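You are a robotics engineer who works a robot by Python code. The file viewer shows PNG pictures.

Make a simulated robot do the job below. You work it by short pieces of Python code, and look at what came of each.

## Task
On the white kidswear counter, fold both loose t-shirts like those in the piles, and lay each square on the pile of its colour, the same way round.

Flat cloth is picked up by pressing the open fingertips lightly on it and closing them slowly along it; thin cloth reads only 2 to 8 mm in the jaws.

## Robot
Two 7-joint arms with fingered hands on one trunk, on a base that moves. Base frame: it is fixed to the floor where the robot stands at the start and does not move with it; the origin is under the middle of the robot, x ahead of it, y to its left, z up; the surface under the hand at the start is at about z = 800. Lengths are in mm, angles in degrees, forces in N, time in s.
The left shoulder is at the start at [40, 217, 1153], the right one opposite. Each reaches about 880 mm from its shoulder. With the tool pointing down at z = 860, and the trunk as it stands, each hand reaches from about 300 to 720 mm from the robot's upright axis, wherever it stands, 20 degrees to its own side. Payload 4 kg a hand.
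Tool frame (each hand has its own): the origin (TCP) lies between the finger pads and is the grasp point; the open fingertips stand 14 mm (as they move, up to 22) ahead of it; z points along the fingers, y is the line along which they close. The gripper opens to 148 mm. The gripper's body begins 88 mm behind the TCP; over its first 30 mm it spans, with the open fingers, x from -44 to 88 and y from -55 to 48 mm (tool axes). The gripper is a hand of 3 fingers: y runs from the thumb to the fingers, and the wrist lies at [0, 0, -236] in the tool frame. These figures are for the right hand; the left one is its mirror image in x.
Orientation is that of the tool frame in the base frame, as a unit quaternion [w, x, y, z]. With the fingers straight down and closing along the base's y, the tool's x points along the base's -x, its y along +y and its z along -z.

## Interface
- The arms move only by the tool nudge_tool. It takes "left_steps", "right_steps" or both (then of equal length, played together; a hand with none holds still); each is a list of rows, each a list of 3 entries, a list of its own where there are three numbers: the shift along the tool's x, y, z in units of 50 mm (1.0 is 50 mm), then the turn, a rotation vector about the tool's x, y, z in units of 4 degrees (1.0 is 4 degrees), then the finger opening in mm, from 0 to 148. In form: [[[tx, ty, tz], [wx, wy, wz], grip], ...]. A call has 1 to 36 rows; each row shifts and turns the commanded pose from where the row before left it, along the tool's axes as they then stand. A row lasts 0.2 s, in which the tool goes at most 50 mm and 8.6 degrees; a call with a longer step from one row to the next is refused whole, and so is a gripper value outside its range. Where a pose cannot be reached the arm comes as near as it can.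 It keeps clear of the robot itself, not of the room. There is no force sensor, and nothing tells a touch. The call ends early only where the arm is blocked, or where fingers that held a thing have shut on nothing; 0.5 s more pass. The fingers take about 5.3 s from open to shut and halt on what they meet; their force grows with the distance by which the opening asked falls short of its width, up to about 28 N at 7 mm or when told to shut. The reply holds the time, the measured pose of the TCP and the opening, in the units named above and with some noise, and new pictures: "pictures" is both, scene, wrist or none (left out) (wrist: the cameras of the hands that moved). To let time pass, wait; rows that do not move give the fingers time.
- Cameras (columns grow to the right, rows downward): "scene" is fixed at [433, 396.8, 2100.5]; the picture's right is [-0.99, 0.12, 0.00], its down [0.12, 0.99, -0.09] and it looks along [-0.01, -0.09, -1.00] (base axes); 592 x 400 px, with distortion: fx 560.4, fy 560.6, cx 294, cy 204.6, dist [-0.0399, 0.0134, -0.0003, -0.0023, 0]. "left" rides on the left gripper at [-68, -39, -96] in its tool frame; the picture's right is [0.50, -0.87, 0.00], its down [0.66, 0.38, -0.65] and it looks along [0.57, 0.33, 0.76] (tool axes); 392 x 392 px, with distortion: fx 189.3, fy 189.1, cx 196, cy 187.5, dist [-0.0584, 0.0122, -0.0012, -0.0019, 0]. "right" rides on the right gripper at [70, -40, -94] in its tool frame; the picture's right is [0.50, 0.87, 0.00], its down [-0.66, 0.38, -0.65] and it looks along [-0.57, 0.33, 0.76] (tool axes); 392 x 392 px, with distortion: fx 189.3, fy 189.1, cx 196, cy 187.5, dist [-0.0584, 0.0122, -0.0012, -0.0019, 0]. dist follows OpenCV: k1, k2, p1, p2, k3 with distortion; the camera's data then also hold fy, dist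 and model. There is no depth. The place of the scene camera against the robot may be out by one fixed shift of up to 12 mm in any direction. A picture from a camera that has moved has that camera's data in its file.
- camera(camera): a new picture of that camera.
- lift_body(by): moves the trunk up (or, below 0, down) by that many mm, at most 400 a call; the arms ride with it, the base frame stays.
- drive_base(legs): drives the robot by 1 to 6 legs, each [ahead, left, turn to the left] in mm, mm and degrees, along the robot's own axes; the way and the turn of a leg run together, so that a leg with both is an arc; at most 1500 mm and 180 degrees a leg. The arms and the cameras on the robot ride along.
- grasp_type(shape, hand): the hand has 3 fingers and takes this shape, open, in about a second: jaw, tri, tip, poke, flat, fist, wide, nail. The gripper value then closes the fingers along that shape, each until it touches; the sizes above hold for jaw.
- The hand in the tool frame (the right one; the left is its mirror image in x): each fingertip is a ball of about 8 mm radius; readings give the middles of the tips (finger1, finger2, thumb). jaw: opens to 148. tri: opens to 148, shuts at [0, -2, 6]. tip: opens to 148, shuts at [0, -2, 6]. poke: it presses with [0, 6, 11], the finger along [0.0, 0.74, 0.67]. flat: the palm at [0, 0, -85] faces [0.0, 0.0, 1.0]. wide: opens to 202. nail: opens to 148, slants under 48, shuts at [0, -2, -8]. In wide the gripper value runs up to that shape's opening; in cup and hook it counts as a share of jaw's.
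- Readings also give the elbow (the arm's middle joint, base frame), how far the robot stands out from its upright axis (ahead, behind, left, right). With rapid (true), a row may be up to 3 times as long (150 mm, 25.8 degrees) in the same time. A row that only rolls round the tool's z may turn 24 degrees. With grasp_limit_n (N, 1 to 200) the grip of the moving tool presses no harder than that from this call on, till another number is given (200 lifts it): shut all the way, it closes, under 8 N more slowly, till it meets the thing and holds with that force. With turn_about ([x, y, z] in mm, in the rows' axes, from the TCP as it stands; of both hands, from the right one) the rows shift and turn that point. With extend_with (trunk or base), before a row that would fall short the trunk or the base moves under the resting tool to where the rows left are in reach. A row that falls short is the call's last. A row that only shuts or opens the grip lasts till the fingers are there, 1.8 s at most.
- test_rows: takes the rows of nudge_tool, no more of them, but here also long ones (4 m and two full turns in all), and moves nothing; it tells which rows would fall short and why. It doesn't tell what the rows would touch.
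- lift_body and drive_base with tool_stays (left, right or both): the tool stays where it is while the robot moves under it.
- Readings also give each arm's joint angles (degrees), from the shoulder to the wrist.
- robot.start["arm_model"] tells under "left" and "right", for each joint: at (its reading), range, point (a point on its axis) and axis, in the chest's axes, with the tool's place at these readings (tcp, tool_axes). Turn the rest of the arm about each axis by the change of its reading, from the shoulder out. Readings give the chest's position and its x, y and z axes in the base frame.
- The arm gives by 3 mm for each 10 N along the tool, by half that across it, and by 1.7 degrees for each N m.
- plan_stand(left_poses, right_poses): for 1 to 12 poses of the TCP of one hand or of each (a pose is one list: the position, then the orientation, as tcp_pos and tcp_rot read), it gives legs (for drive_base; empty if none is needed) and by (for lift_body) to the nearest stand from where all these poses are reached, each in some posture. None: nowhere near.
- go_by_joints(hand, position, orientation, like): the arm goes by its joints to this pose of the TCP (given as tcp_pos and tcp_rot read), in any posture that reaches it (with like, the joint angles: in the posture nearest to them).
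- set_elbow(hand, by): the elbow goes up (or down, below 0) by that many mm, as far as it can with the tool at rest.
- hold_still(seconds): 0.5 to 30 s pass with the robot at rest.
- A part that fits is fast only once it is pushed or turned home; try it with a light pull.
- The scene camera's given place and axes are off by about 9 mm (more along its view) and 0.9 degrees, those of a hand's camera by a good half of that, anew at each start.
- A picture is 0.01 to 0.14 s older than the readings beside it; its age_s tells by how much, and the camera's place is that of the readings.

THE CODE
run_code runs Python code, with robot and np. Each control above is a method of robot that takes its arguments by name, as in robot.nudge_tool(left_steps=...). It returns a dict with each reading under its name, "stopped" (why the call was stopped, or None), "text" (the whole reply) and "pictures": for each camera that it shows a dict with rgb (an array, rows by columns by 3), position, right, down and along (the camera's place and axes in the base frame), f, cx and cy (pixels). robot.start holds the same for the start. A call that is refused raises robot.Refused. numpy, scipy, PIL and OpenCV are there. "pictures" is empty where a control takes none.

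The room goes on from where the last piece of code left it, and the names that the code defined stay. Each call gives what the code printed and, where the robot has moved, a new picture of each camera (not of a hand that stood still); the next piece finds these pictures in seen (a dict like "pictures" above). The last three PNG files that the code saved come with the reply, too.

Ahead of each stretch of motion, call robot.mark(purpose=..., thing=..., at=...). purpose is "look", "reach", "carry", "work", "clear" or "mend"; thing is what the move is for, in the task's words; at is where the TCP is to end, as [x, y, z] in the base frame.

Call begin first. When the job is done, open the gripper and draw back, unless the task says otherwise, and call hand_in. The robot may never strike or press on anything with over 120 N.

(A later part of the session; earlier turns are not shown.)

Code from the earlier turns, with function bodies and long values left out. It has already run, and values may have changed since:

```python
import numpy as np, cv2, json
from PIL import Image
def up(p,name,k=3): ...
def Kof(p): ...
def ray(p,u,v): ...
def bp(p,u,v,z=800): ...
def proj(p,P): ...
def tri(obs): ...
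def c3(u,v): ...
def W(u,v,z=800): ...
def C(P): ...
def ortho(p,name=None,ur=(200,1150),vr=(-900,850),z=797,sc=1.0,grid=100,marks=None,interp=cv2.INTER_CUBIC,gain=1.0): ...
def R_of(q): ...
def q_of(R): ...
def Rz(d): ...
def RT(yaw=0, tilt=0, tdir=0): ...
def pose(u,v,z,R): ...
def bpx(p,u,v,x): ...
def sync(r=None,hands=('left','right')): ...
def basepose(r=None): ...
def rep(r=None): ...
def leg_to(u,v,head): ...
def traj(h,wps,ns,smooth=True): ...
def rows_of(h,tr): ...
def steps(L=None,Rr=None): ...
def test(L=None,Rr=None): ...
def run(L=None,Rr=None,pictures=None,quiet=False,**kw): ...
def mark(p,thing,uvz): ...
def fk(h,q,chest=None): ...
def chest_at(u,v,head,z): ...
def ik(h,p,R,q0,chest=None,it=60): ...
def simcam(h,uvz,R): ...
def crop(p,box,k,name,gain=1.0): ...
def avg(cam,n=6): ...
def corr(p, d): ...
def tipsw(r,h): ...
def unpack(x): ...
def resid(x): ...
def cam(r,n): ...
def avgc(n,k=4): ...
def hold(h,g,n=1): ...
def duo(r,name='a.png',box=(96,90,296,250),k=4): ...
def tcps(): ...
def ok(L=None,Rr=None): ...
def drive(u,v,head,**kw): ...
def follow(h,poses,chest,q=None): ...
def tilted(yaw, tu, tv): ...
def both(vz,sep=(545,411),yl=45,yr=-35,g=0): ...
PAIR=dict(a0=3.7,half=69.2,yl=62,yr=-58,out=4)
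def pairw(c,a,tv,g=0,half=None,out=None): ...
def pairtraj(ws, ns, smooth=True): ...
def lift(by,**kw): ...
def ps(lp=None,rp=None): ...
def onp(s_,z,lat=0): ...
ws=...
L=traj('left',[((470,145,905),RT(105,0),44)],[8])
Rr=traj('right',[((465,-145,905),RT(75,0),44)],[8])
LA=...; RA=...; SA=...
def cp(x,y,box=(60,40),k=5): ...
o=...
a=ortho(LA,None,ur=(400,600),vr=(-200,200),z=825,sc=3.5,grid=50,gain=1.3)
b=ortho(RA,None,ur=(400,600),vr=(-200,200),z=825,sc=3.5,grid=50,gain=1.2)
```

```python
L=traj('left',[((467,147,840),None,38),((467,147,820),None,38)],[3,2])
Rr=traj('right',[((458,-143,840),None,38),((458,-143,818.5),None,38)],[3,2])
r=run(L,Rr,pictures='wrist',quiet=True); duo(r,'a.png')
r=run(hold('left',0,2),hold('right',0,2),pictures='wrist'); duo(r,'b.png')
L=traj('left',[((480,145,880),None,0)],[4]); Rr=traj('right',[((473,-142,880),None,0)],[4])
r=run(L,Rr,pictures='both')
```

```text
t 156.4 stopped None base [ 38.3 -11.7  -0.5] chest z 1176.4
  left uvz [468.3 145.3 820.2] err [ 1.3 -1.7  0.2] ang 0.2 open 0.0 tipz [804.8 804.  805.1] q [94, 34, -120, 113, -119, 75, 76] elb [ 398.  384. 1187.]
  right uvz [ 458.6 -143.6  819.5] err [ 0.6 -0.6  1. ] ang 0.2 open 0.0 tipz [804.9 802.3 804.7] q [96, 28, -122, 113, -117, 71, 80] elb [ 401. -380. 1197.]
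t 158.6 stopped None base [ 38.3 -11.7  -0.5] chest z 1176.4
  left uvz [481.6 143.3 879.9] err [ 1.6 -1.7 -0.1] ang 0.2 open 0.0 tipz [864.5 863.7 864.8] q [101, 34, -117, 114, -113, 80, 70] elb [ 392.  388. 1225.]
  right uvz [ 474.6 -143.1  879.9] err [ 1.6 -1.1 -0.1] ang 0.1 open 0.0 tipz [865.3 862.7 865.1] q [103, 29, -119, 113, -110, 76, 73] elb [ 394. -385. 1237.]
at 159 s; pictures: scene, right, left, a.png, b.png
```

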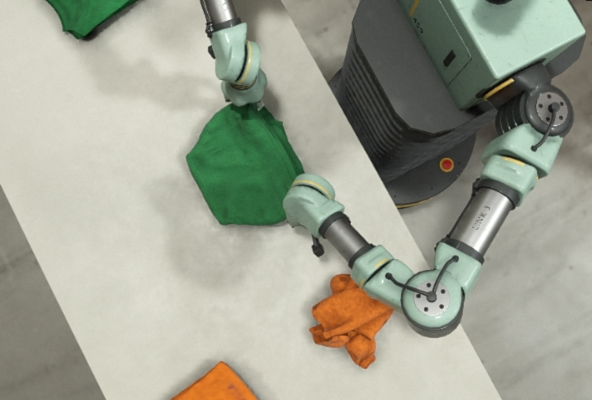

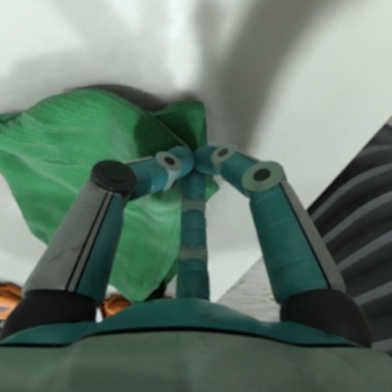

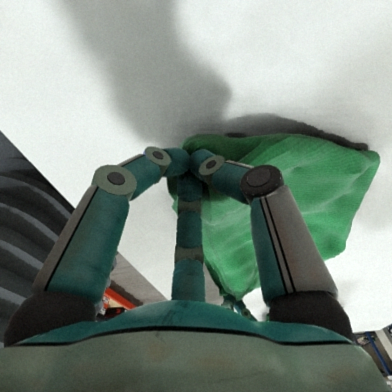

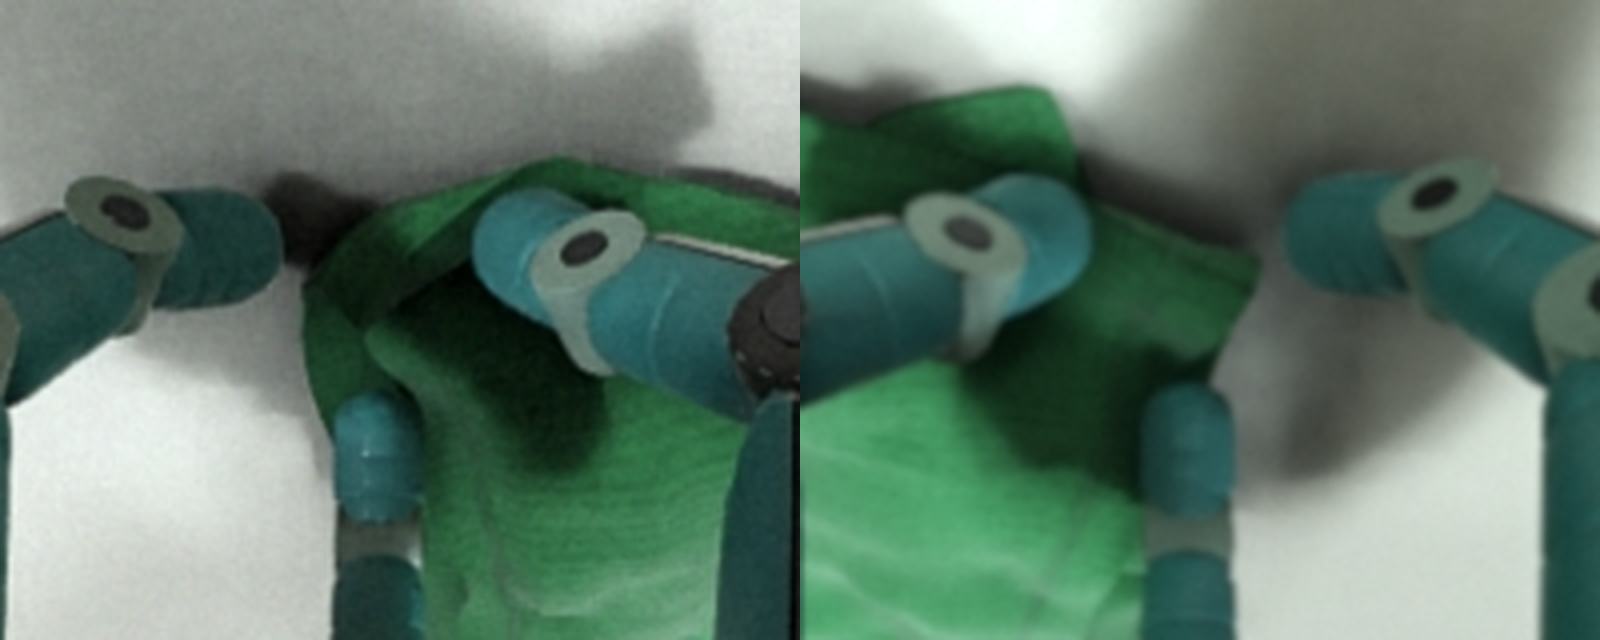

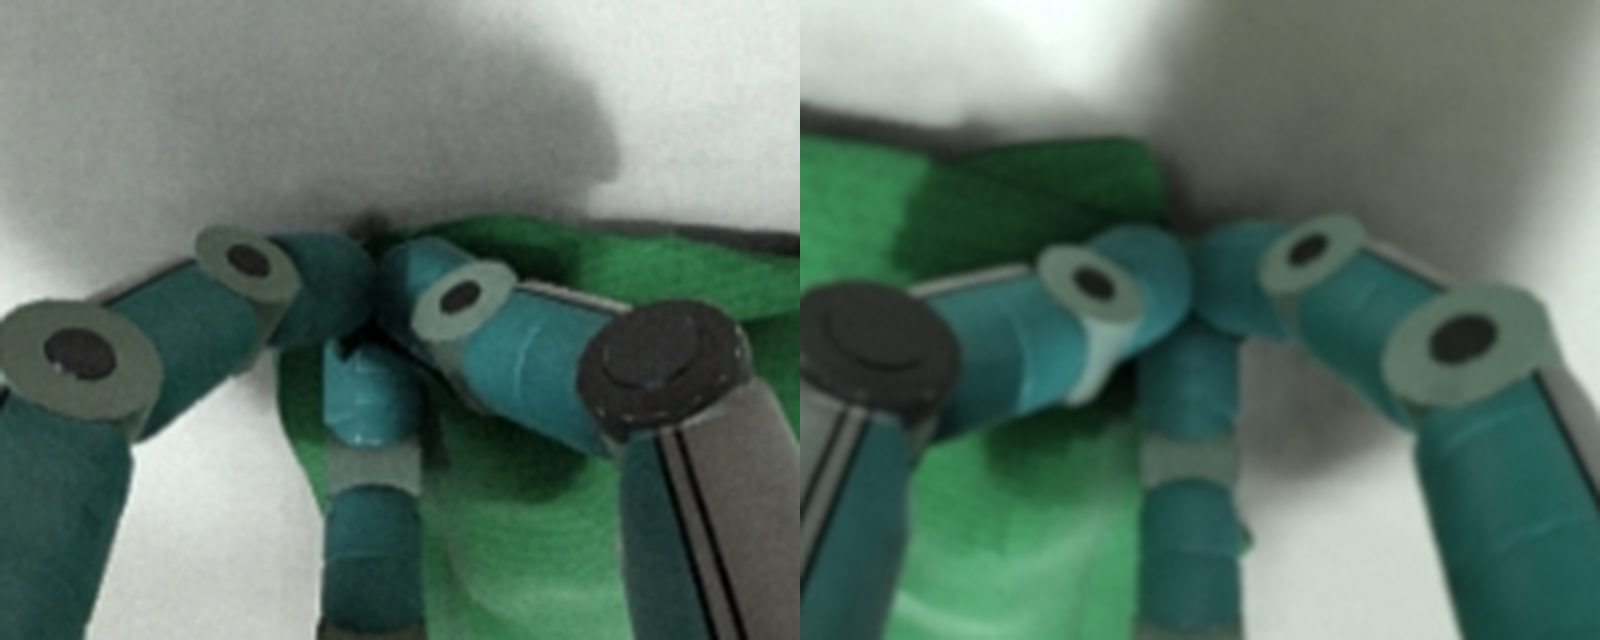

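```python
L=traj('left',[((545,140,1000),RT(105,5,0),0)],[6]); Rr=traj('right',[((540,-140,1000),RT(75,5,0),0)],[6])
r=run(L,Rr,pictures='both')
SA=avgc('scene',2); crop(SA,(130,50,400,330),4,'a.png',1.3); duo(r,'b.png',(40,0,352,300),2)
```

```text
t 160.7 stopped None base [ 38.3 -11.7  -0.5] chest z 1176.3
  left uvz [ 546.3  138.4 1000.5] err [ 1.3 -1.6  0.5] ang 0.3 open 0.0 tipz [984.6 984.1 986.1] q [114, 32, -114, 103, -103, 88, 56] elb [ 380.  374. 1297.]
  right uvz [ 541.3 -141.5  999.5] err [ 1.3 -1.5 -0.5] ang 0.1 open 0.0 tipz [984.4 982.2 985.3] q [114, 28, -115, 102, -100, 85, 57] elb [ 378. -376. 1305.]
at 161 s; pictures: scene, right, left, a.png, b.png
```

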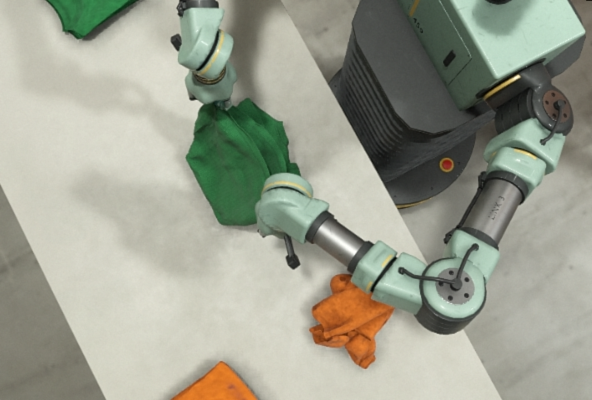

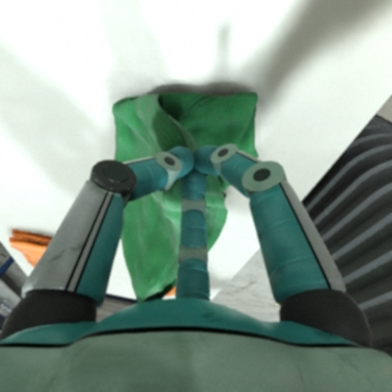

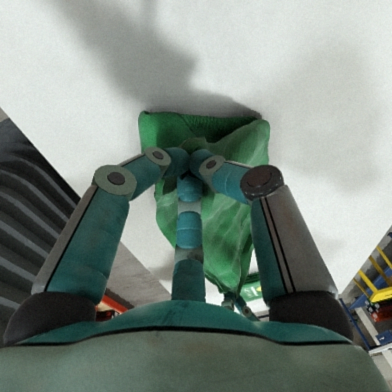

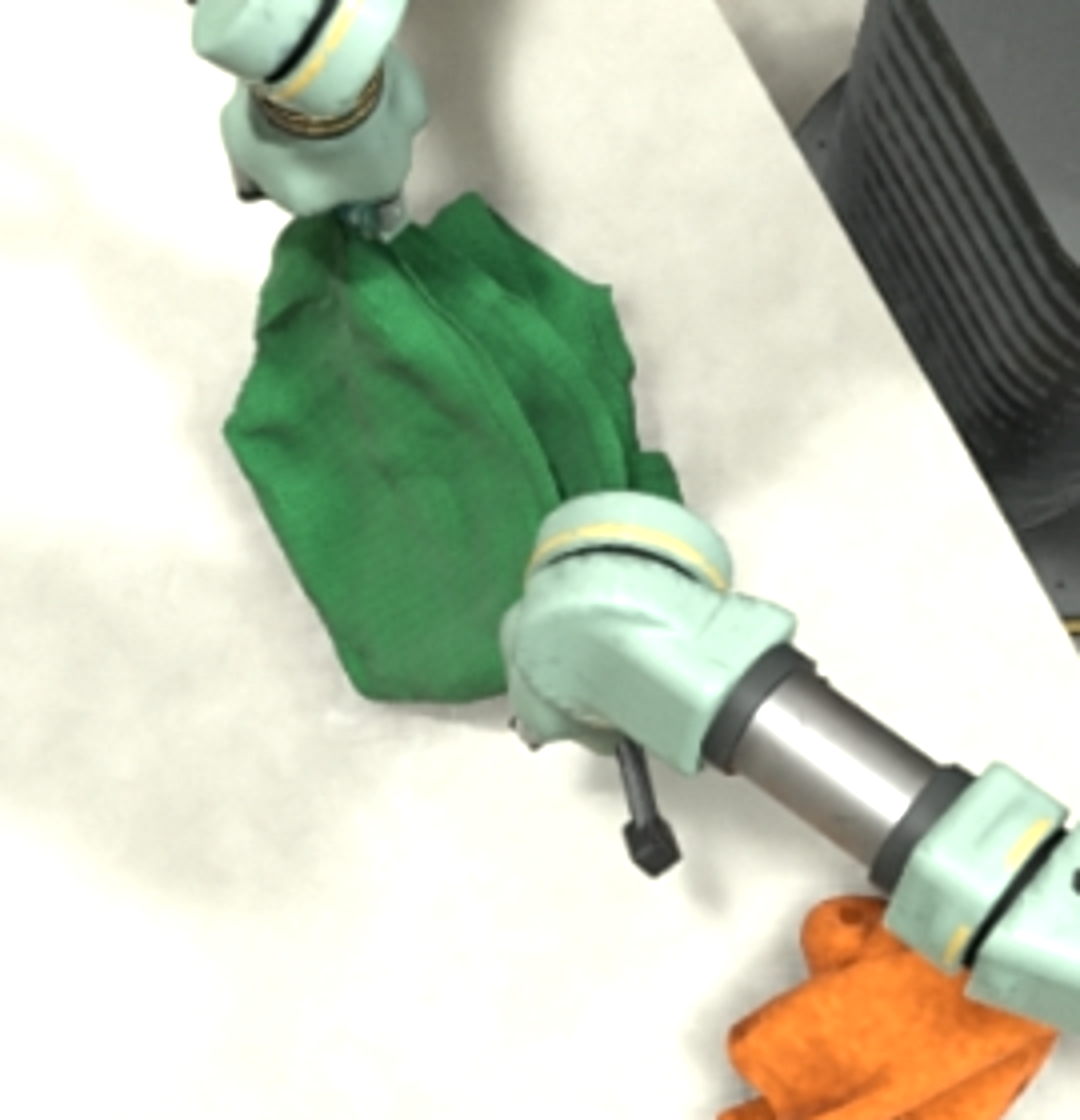

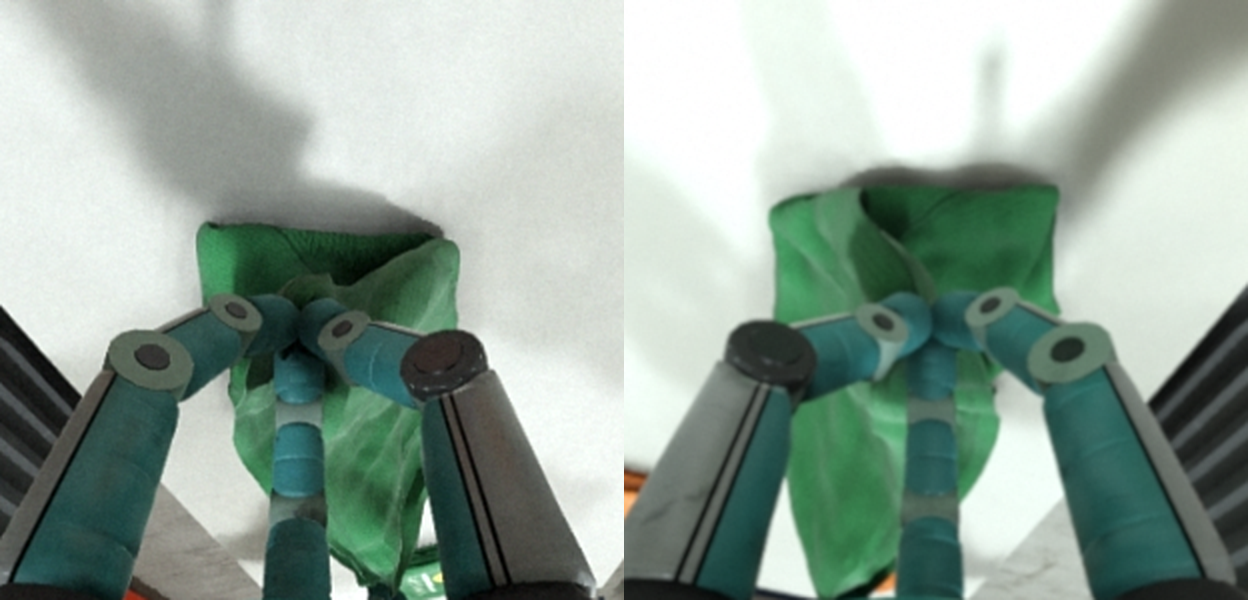

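```python
L=traj('left',[((560,152,1130),RT(105,12,0),0),((530,155,1250),RT(105,20,0),0)],[5,5]); Rr=traj('right',[((555,-152,1130),RT(75,12,0),0),((525,-155,1250),RT(75,20,0),0)],[5,5])
o=ok(L,Rr); print(o)
if o=='OK':
    r=run(L,Rr,quiet=True)
    r=lift(85)
    SA=avgc('scene',2); crop(SA,(100,20,420,360),3,'a.png',1.3)
```

```text
OK
t 165.4 stopped None base [ 38.3 -11.7  -0.5] chest z 1262.0
  left uvz [ 530.9  153.7 1333.9] err [ 0.9 -1.3 -1.1] ang 0.2 open 0.0 tipz [1316.8 1317.4 1321.8] q [141, 33, -109, 97, -97, 104, 42] elb [ 289.  380. 1508.]
  right uvz [ 527.2 -157.4 1333.8] err [ 2.2 -2.4 -1.2] ang 0.4 open 0.0 tipz [1315.4 1316.4 1321.9] q [142, 29, -111, 96, -94, 100, 43] elb [ 279. -383. 1518.]
at 166 s; pictures: scene, right, left, a.png
```

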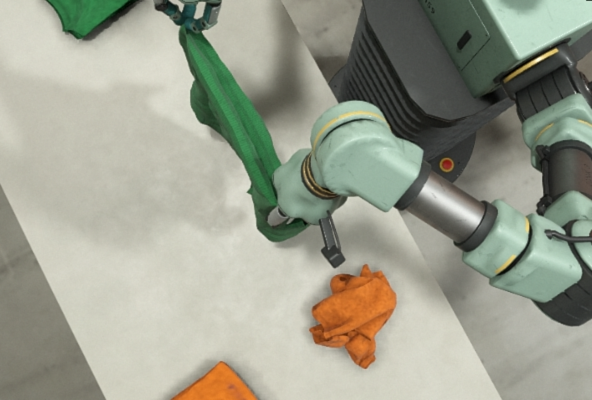

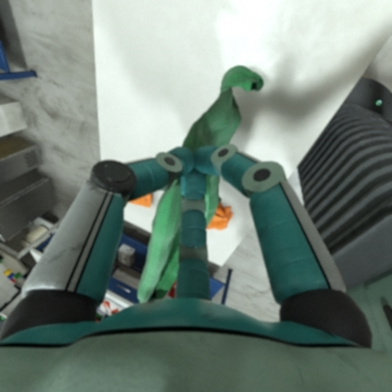

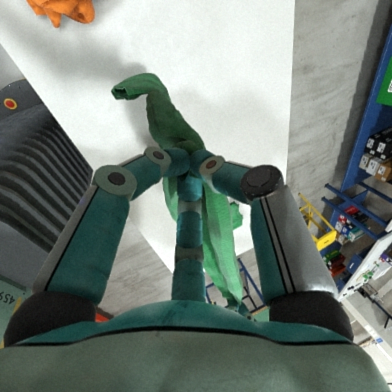

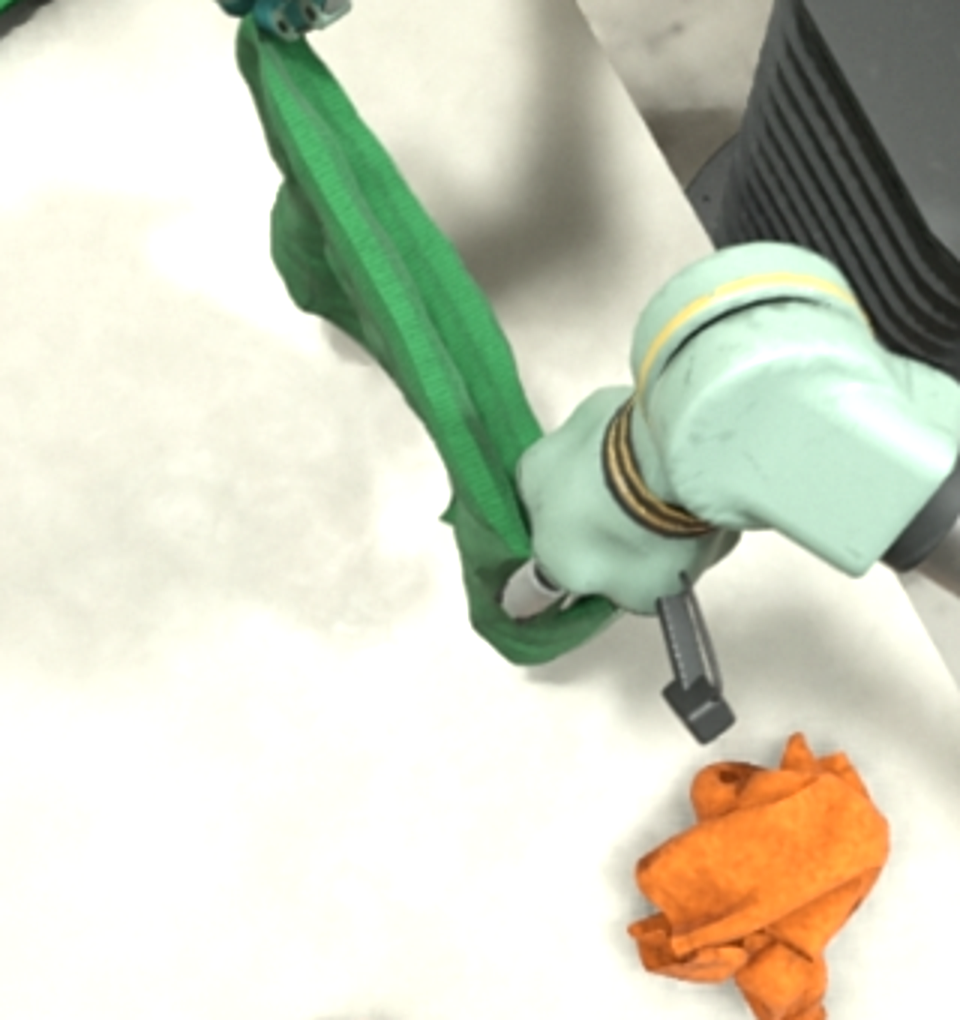

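```python
r=drive(28,40,-21)
def lean(yaw,tu,tv): return tilted(yaw,tu,tv)
def hp(c,a,half,ll,lr,yl,yr,g=0):
    d=np.array([np.cos(np.radians(a)),np.sin(np.radians(a)),0]); c=np.array(c,float)
    return (tuple(c+half*d),lean(yl+a,*ll),g),(tuple(c-half*d),lean(yr+a,*lr),g)
def hptraj(ws,ns,smooth=True):
    a=[w[0] for w in ws]; b=[w[1] for w in ws]
    return traj('left',a,ns,smooth),traj('right',b,ns,smooth)
YL,YR=15,-15
ws=[hp((520,-10,1335),47,155,(20,3),(14,3),YL,YR),hp((550,95,1335),23,155,(24,12),(8,12),YL,YR),hp((575,190,1332),0,155,(26,20),(0,20),YL,YR),
    hp((575,90,1235),0,155,(26,8),(0,8),YL,YR)]
L,Rr=hptraj(ws,[5,5,5,5]); _=test(L,Rr)
```

```text
t 168.6 stopped None base [ 24.6  39.3 -20.9] chest z 1261.9
  left uvz [ 545.7   23.7 1335.7] err [0. 0. 0.] ang 0.0 open 0.0 tipz [1318.6 1319.2 1323.6] q [141, 33, -109, 97, -97, 104, 42] elb [ 396.  320. 1508.]
  right uvz [ 434.8 -266.6 1335.9] err [0. 0. 0.] ang 0.0 open 0.0 tipz [1319.4 1318.5 1323.6] q [142, 29, -111, 96, -94, 100, 43] elb [ 125. -394. 1519.]
left_steps 20 max step 42.6 max turn 5.4
right_steps 20 max step 48.7 max turn 5.5
right hand would fall short: row 14 (row 14: the arm would meet the robot's body; short by 17.0 mm and 3.0 degrees; another posture of the arm reaches the last pose; with extend_with the robot looks for a place from which the rows are in reach)
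left fingertips at the last pose, as now bent (base frame): [[653.0, 359.0, 1233.0], [642.0, 352.0, 1225.0], [655.0, 345.0, 1229.0]]
right fingertips at the last pose, as now bent (base frame): [[351.0, 242.0, 1230.0], [365.0, 244.0, 1228.0], [359.0, 231.0, 1228.0]]
at 169 s; pictures: scene, right, left
```

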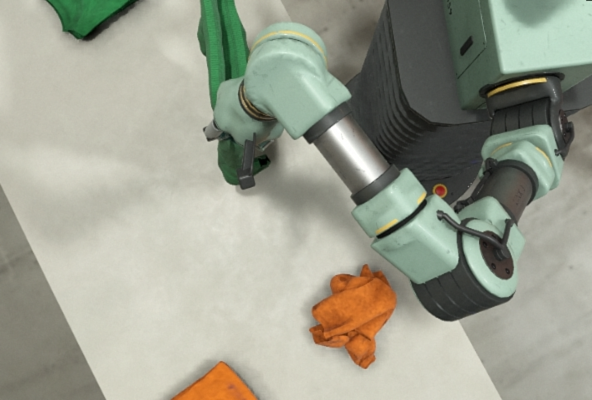

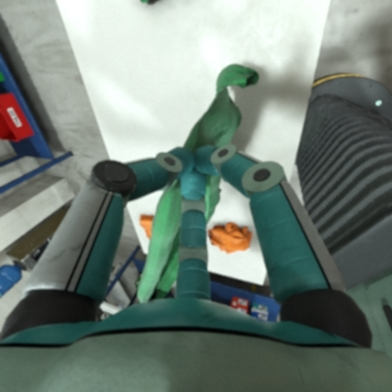

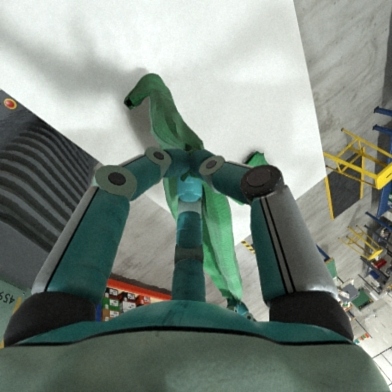

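```python
for v0,lv in [(165,24),(145,22),(125,20)]:
    ws=[hp((520,-35,1335),47,155,(20,3),(14,3),YL,YR),hp((550,60,1335),23,155,(24,12),(8,14),YL,YR),hp((575,v0,1328),0,155,(26,16),(0,lv),YL,YR),
        hp((575,v0-45,1280),0,155,(26,10),(0,lv-8),YL,YR),hp((575,v0-130,1215),0,155,(26,2),(0,4),YL,YR)]
    L,Rr=hptraj(ws,[5,5,5,3,4]); o=ok(L,Rr); print(v0,o)
    if o=='OK': break
if o=='OK':
    r=run(L,Rr,pictures='both')
    SA=avgc('scene',2); _=ortho(SA,'a.png',ur=(250,950),vr=(-450,350),z=803,sc=1.6,grid=50,marks=tcps(),gain=1.2)
```

```text
165 OK
t 176.9 stopped None base [ 24.6  39.3 -20.9] chest z 1261.5
  left uvz [ 731.3   33.6 1215.2] err [ 1.3 -1.4  0.2] ang 0.3 open 0.0 tipz [1203.6 1196.3 1200.9] q [121, 27, -116, 75, -112, 93, -38] elb [ 465.  258. 1427.]
  right uvz [ 420.7   34.6 1215.2] err [ 0.7 -0.4  0.2] ang 0.2 open 0.0 tipz [1201.1 1198.2 1199.4] q [130, -5, -103, 88, -73, 89, 141] elb [ 267. -217. 1489.]
at 178 s; pictures: scene, right, left, a.png
```

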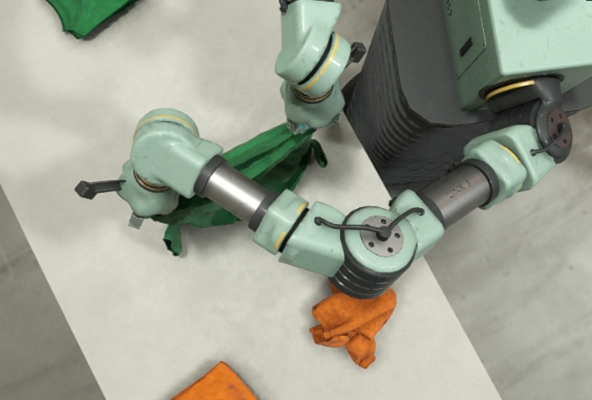

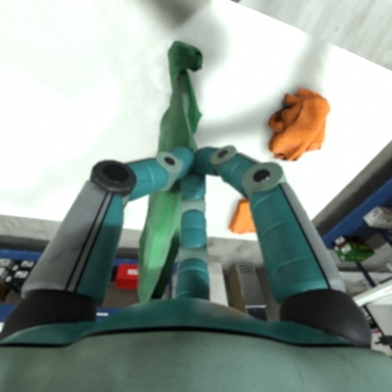

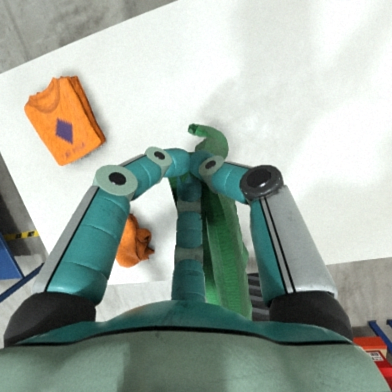

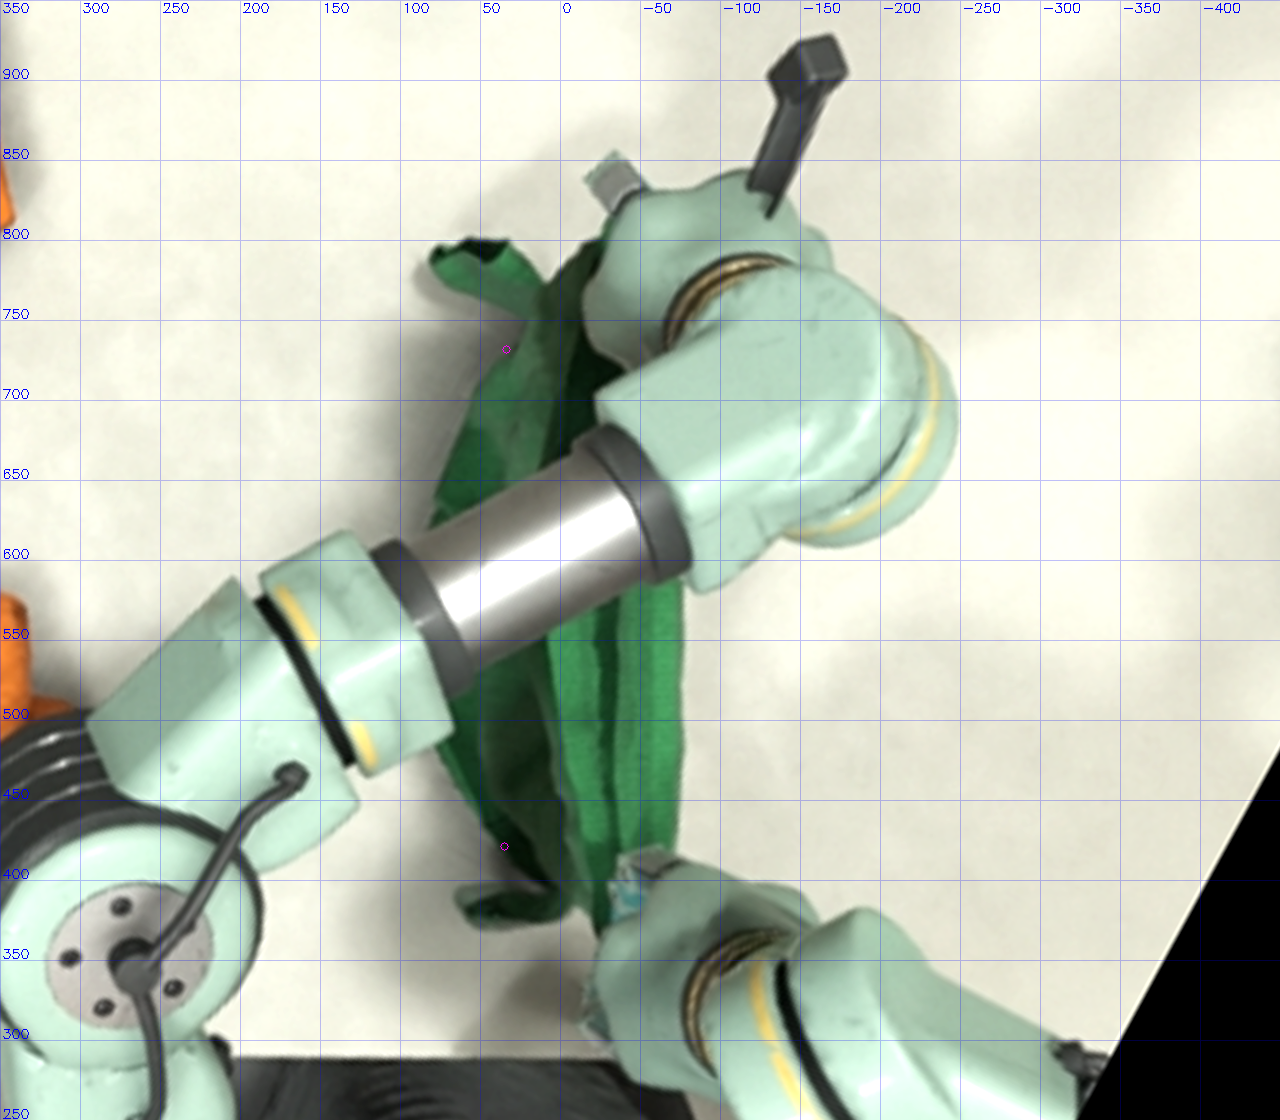

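```python
OP1=avgc('left',4)
ws=[hp((575,-70,1125),0,155,(24,-8),(0,-4),YL,YR),hp((575,-165,1040),0,155,(24,-16),(0,-10),YL,YR)]
L,Rr=hptraj(ws,[5,5]); o=ok(L,Rr); print(o)
if o=='OK':
    r=run(L,Rr,quiet=True)
    r=drive(28,-190,-21,tool_stays='both')
    SA=avgc('scene',2); _=ortho(SA,'a.png',ur=(250,950),vr=(-450,350),z=803,sc=1.6,grid=50,marks=tcps(),gain=1.2)
    _=ortho(OP1,'b.png',ur=(720,1120),vr=(280,680),z=825,sc=2.5,grid=50)
```

```text
OK
t 186.7 stopped None base [  22.  -159.8  -20.9] chest z 1262.0
  left uvz [ 727.7 -168.8 1040.2] err [0. 0. 0.] ang 0.0 open 0.0 tipz [1027.6 1021.1 1028. ] q [99, 42, -107, 88, -119, 65, -20] elb [ 487.  130. 1300.]
  right uvz [ 418.6 -169.9 1040.5] err [0. 0. 0.] ang 0.0 open 0.0 tipz [1025.1 1023.1 1026.3] q [117, -18, -115, 92, -87, 80, 158] elb [ 321. -358. 1407.]
at 187 s; pictures: scene, right, left, a.png, b.png
```

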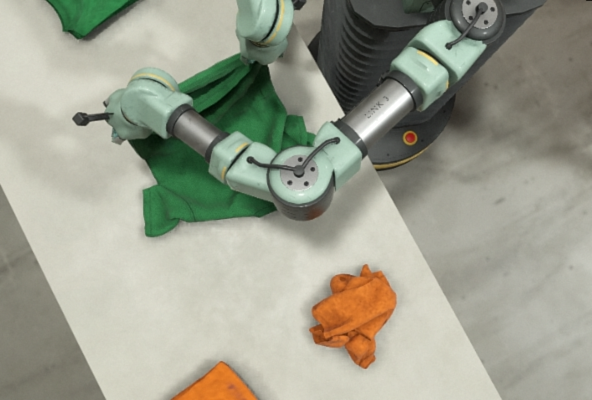

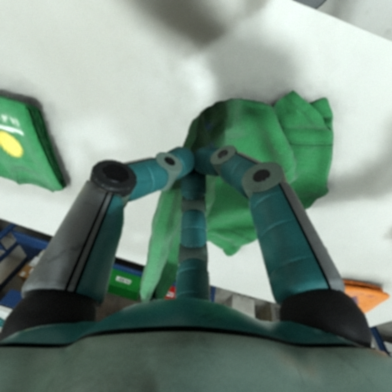

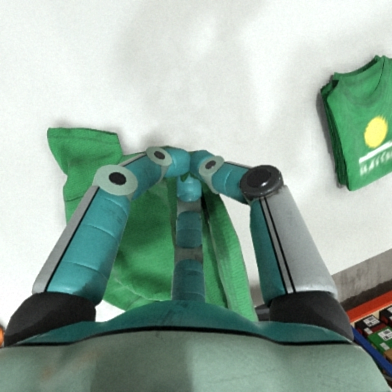

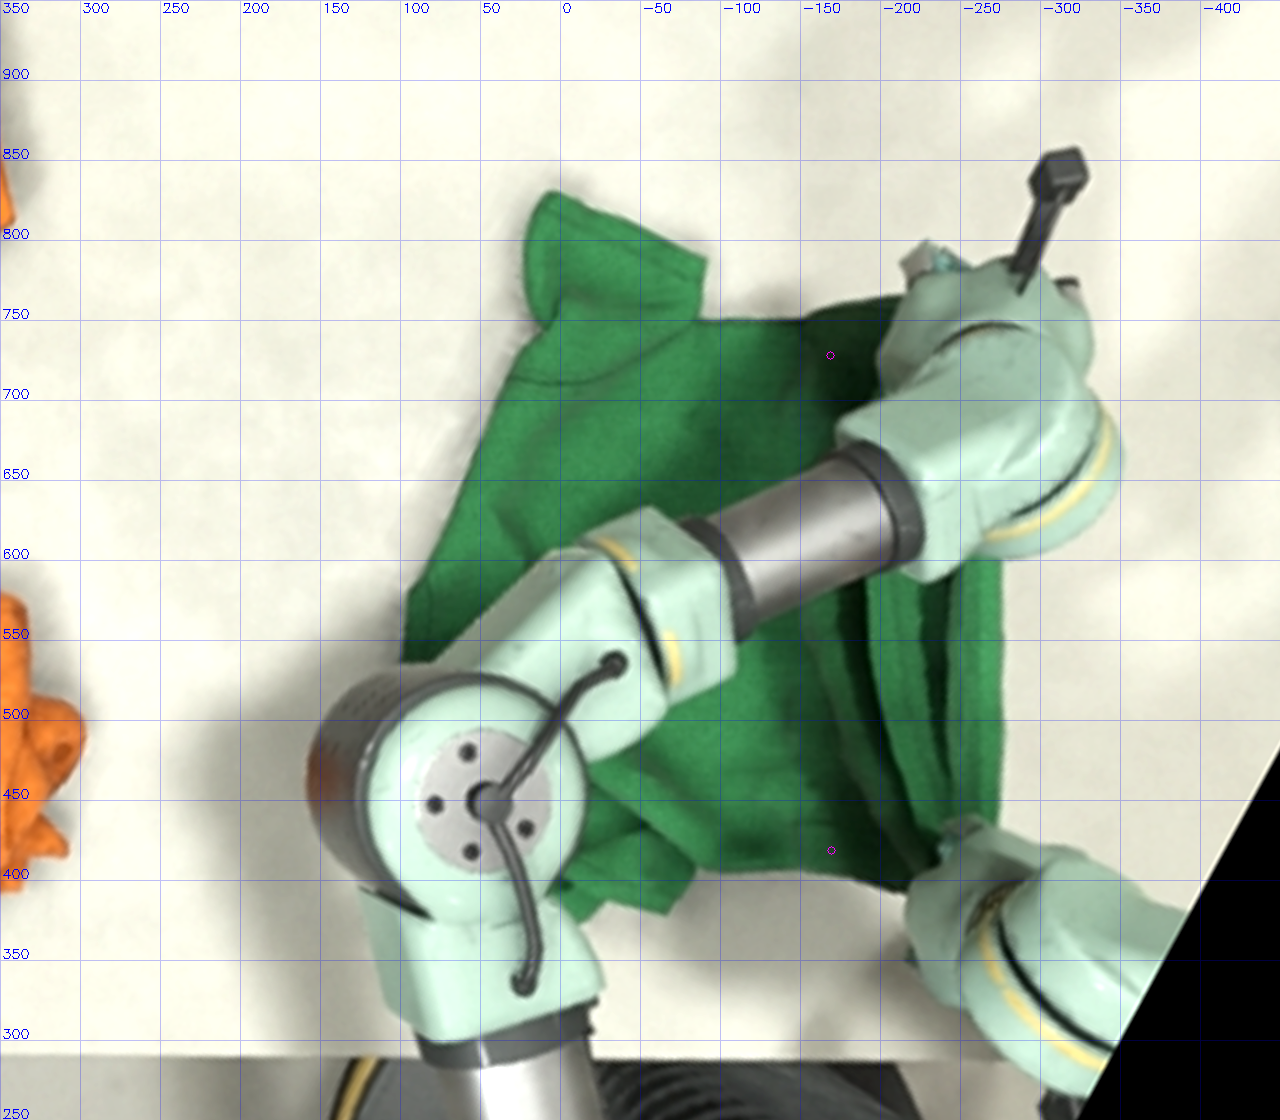

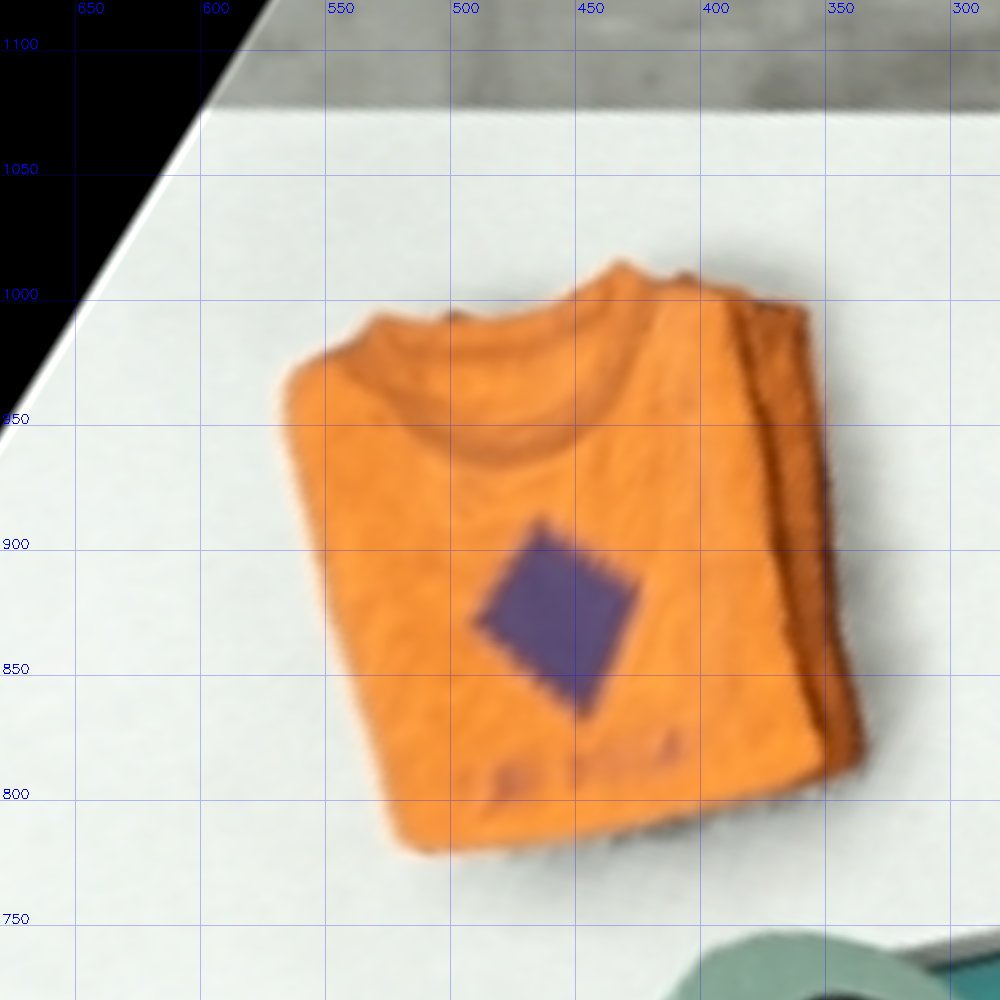

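```python
r=lift(-180,tool_stays='both'); sync()
ws=[hp((575,-275,935),0,163,(22,-16),(0,-8),YL,YR),hp((575,-360,858),0,168,(20,-14),(0,0),YL,YR),hp((575,-385,826),0,170,(18,-12),(0,5),YL,YR)]
L,Rr=hptraj(ws,[5,4,3]); o=ok(L,Rr); print(o)
if o=='OK':
    r=run(L,Rr,pictures='both')
    SA=avgc('scene',2); _=ortho(SA,'a.png',ur=(250,950),vr=(-500,200),z=803,sc=1.8,grid=50,marks=tcps(),gain=1.2); duo(r,'b.png',(40,0,352,300),2)
```

```text
t 190.1 stopped None base [  22.1 -159.7  -20.9] chest z 1084.0
  left uvz [ 728.  -168.3 1040.9] err [0.3 0.4 0.7] ang 0.0 open 0.0 tipz [1028.3 1021.8 1028.7] q [117, 38, -106, 80, -107, 83, -36] elb [ 468.  120. 1215.]
  right uvz [ 418.5 -169.3 1041.4] err [-0.1  0.7  0.9] ang 0.0 open 0.0 tipz [1026.  1024.  1027.2] q [135, -14, -106, 81, -77, 101, 135] elb [ 261. -360. 1324.]
OK
t 193.2 stopped None base [  22.1 -159.7  -20.9] chest z 1081.6
  left uvz [ 746. -390.  825.] err [ 1. -5. -1.] ang 0.3 open 0.0 tipz [811.7 806.4 813.2] q [88, -9, -98, 11, -107, 76, -55] elb [ 439. -181. 1063.]
  right uvz [ 405.7 -387.5  825.1] err [ 0.7 -2.5 -0.9] ang 0.3 open 0.0 tipz [811.2 808.2 810.1] q [111, 23, -122, 112, -95, 67, 146] elb [ 251. -604. 1191.]
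at 193 s; pictures: scene, right, left, a.png, b.png
```

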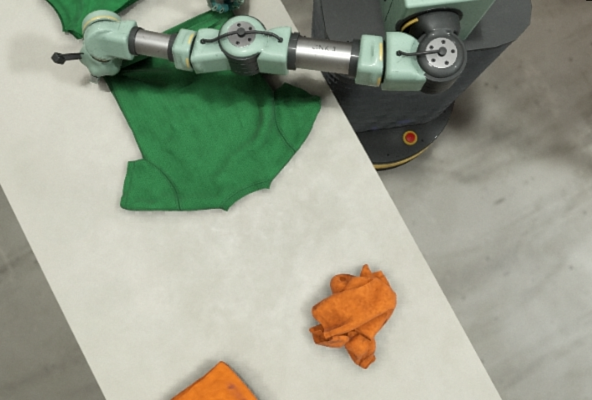

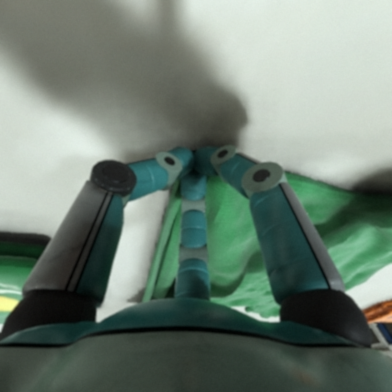

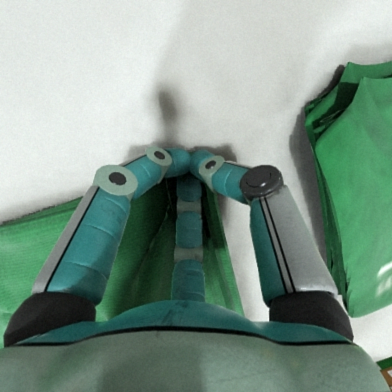

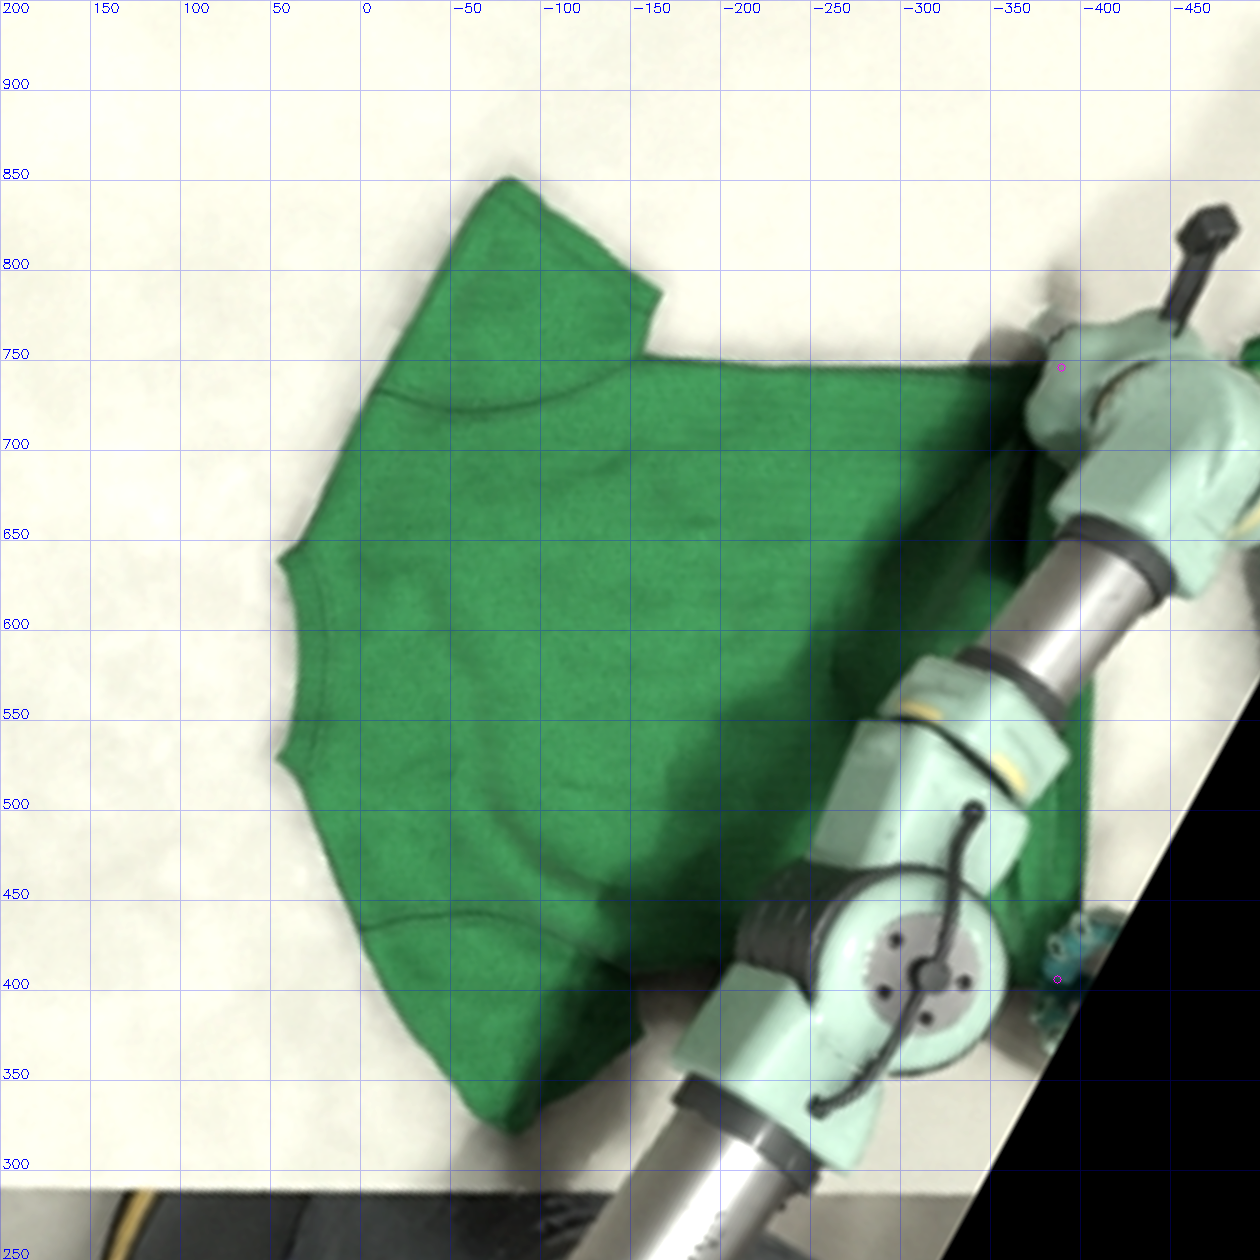

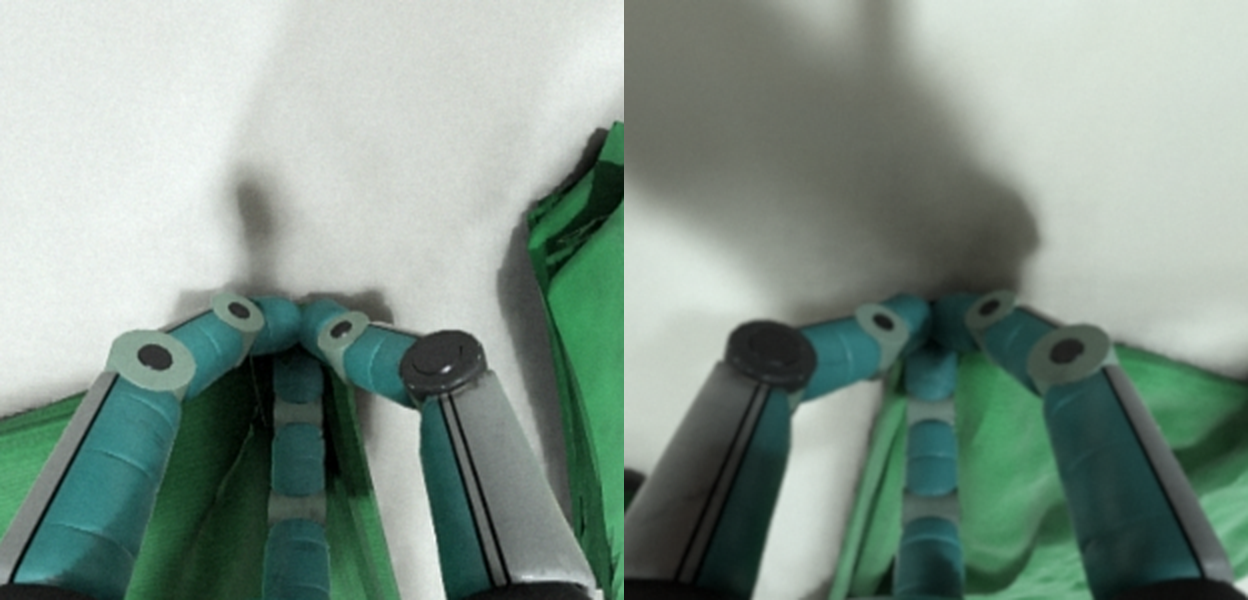

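```python
mark('clear','green t-shirt, hem',(620,-300,930))
L=traj('left',[((743,-390,828),lean(15,19,-14),40),((735,-415,832),lean(15,20,-20),44),((690,-390,900),lean(15,18,-14),44),((560,-260,930),lean(15,6,-5),44)],[7,3,3,5])
Rr=traj('right',[((405,-390,826),lean(-15,0,5),40),((402,-425,828),lean(-15,0,0),44),((400,-440,885),lean(-20,0,0),44),((400,-440,900),lean(-25,0,0),44)],[7,3,3,5])
o=ok(L,Rr); print(o)
if o=='OK':
    r=run(L,Rr,pictures='both')
    SA=avgc('scene',2); _=ortho(SA,'a.png',ur=(250,950),vr=(-500,200),z=803,sc=1.8,grid=50,marks=tcps(),gain=1.2)
    RA=avgc('right',2); up(RA,'b.png',3)
```

```text
OK
t 198.4 stopped None base [  22.1 -159.7  -20.9] chest z 1081.6
  left uvz [ 559.2 -260.9  929.5] err [-0.8 -0.9 -0.5] ang 0.2 open 44.3 tipz [915.8 911.5 918.1] q [111, 26, -107, 96, -104, 90, -14] elb [ 485.   35. 1199.]
  right uvz [ 400.5 -440.5  899.5] err [ 0.5 -0.5 -0.5] ang 0.2 open 44.5 tipz [885.  885.7 885.7] q [122, 27, -124, 111, -90, 76, 143] elb [ 209. -617. 1246.]
at 198 s; pictures: scene, right, left, a.png, b.png
```

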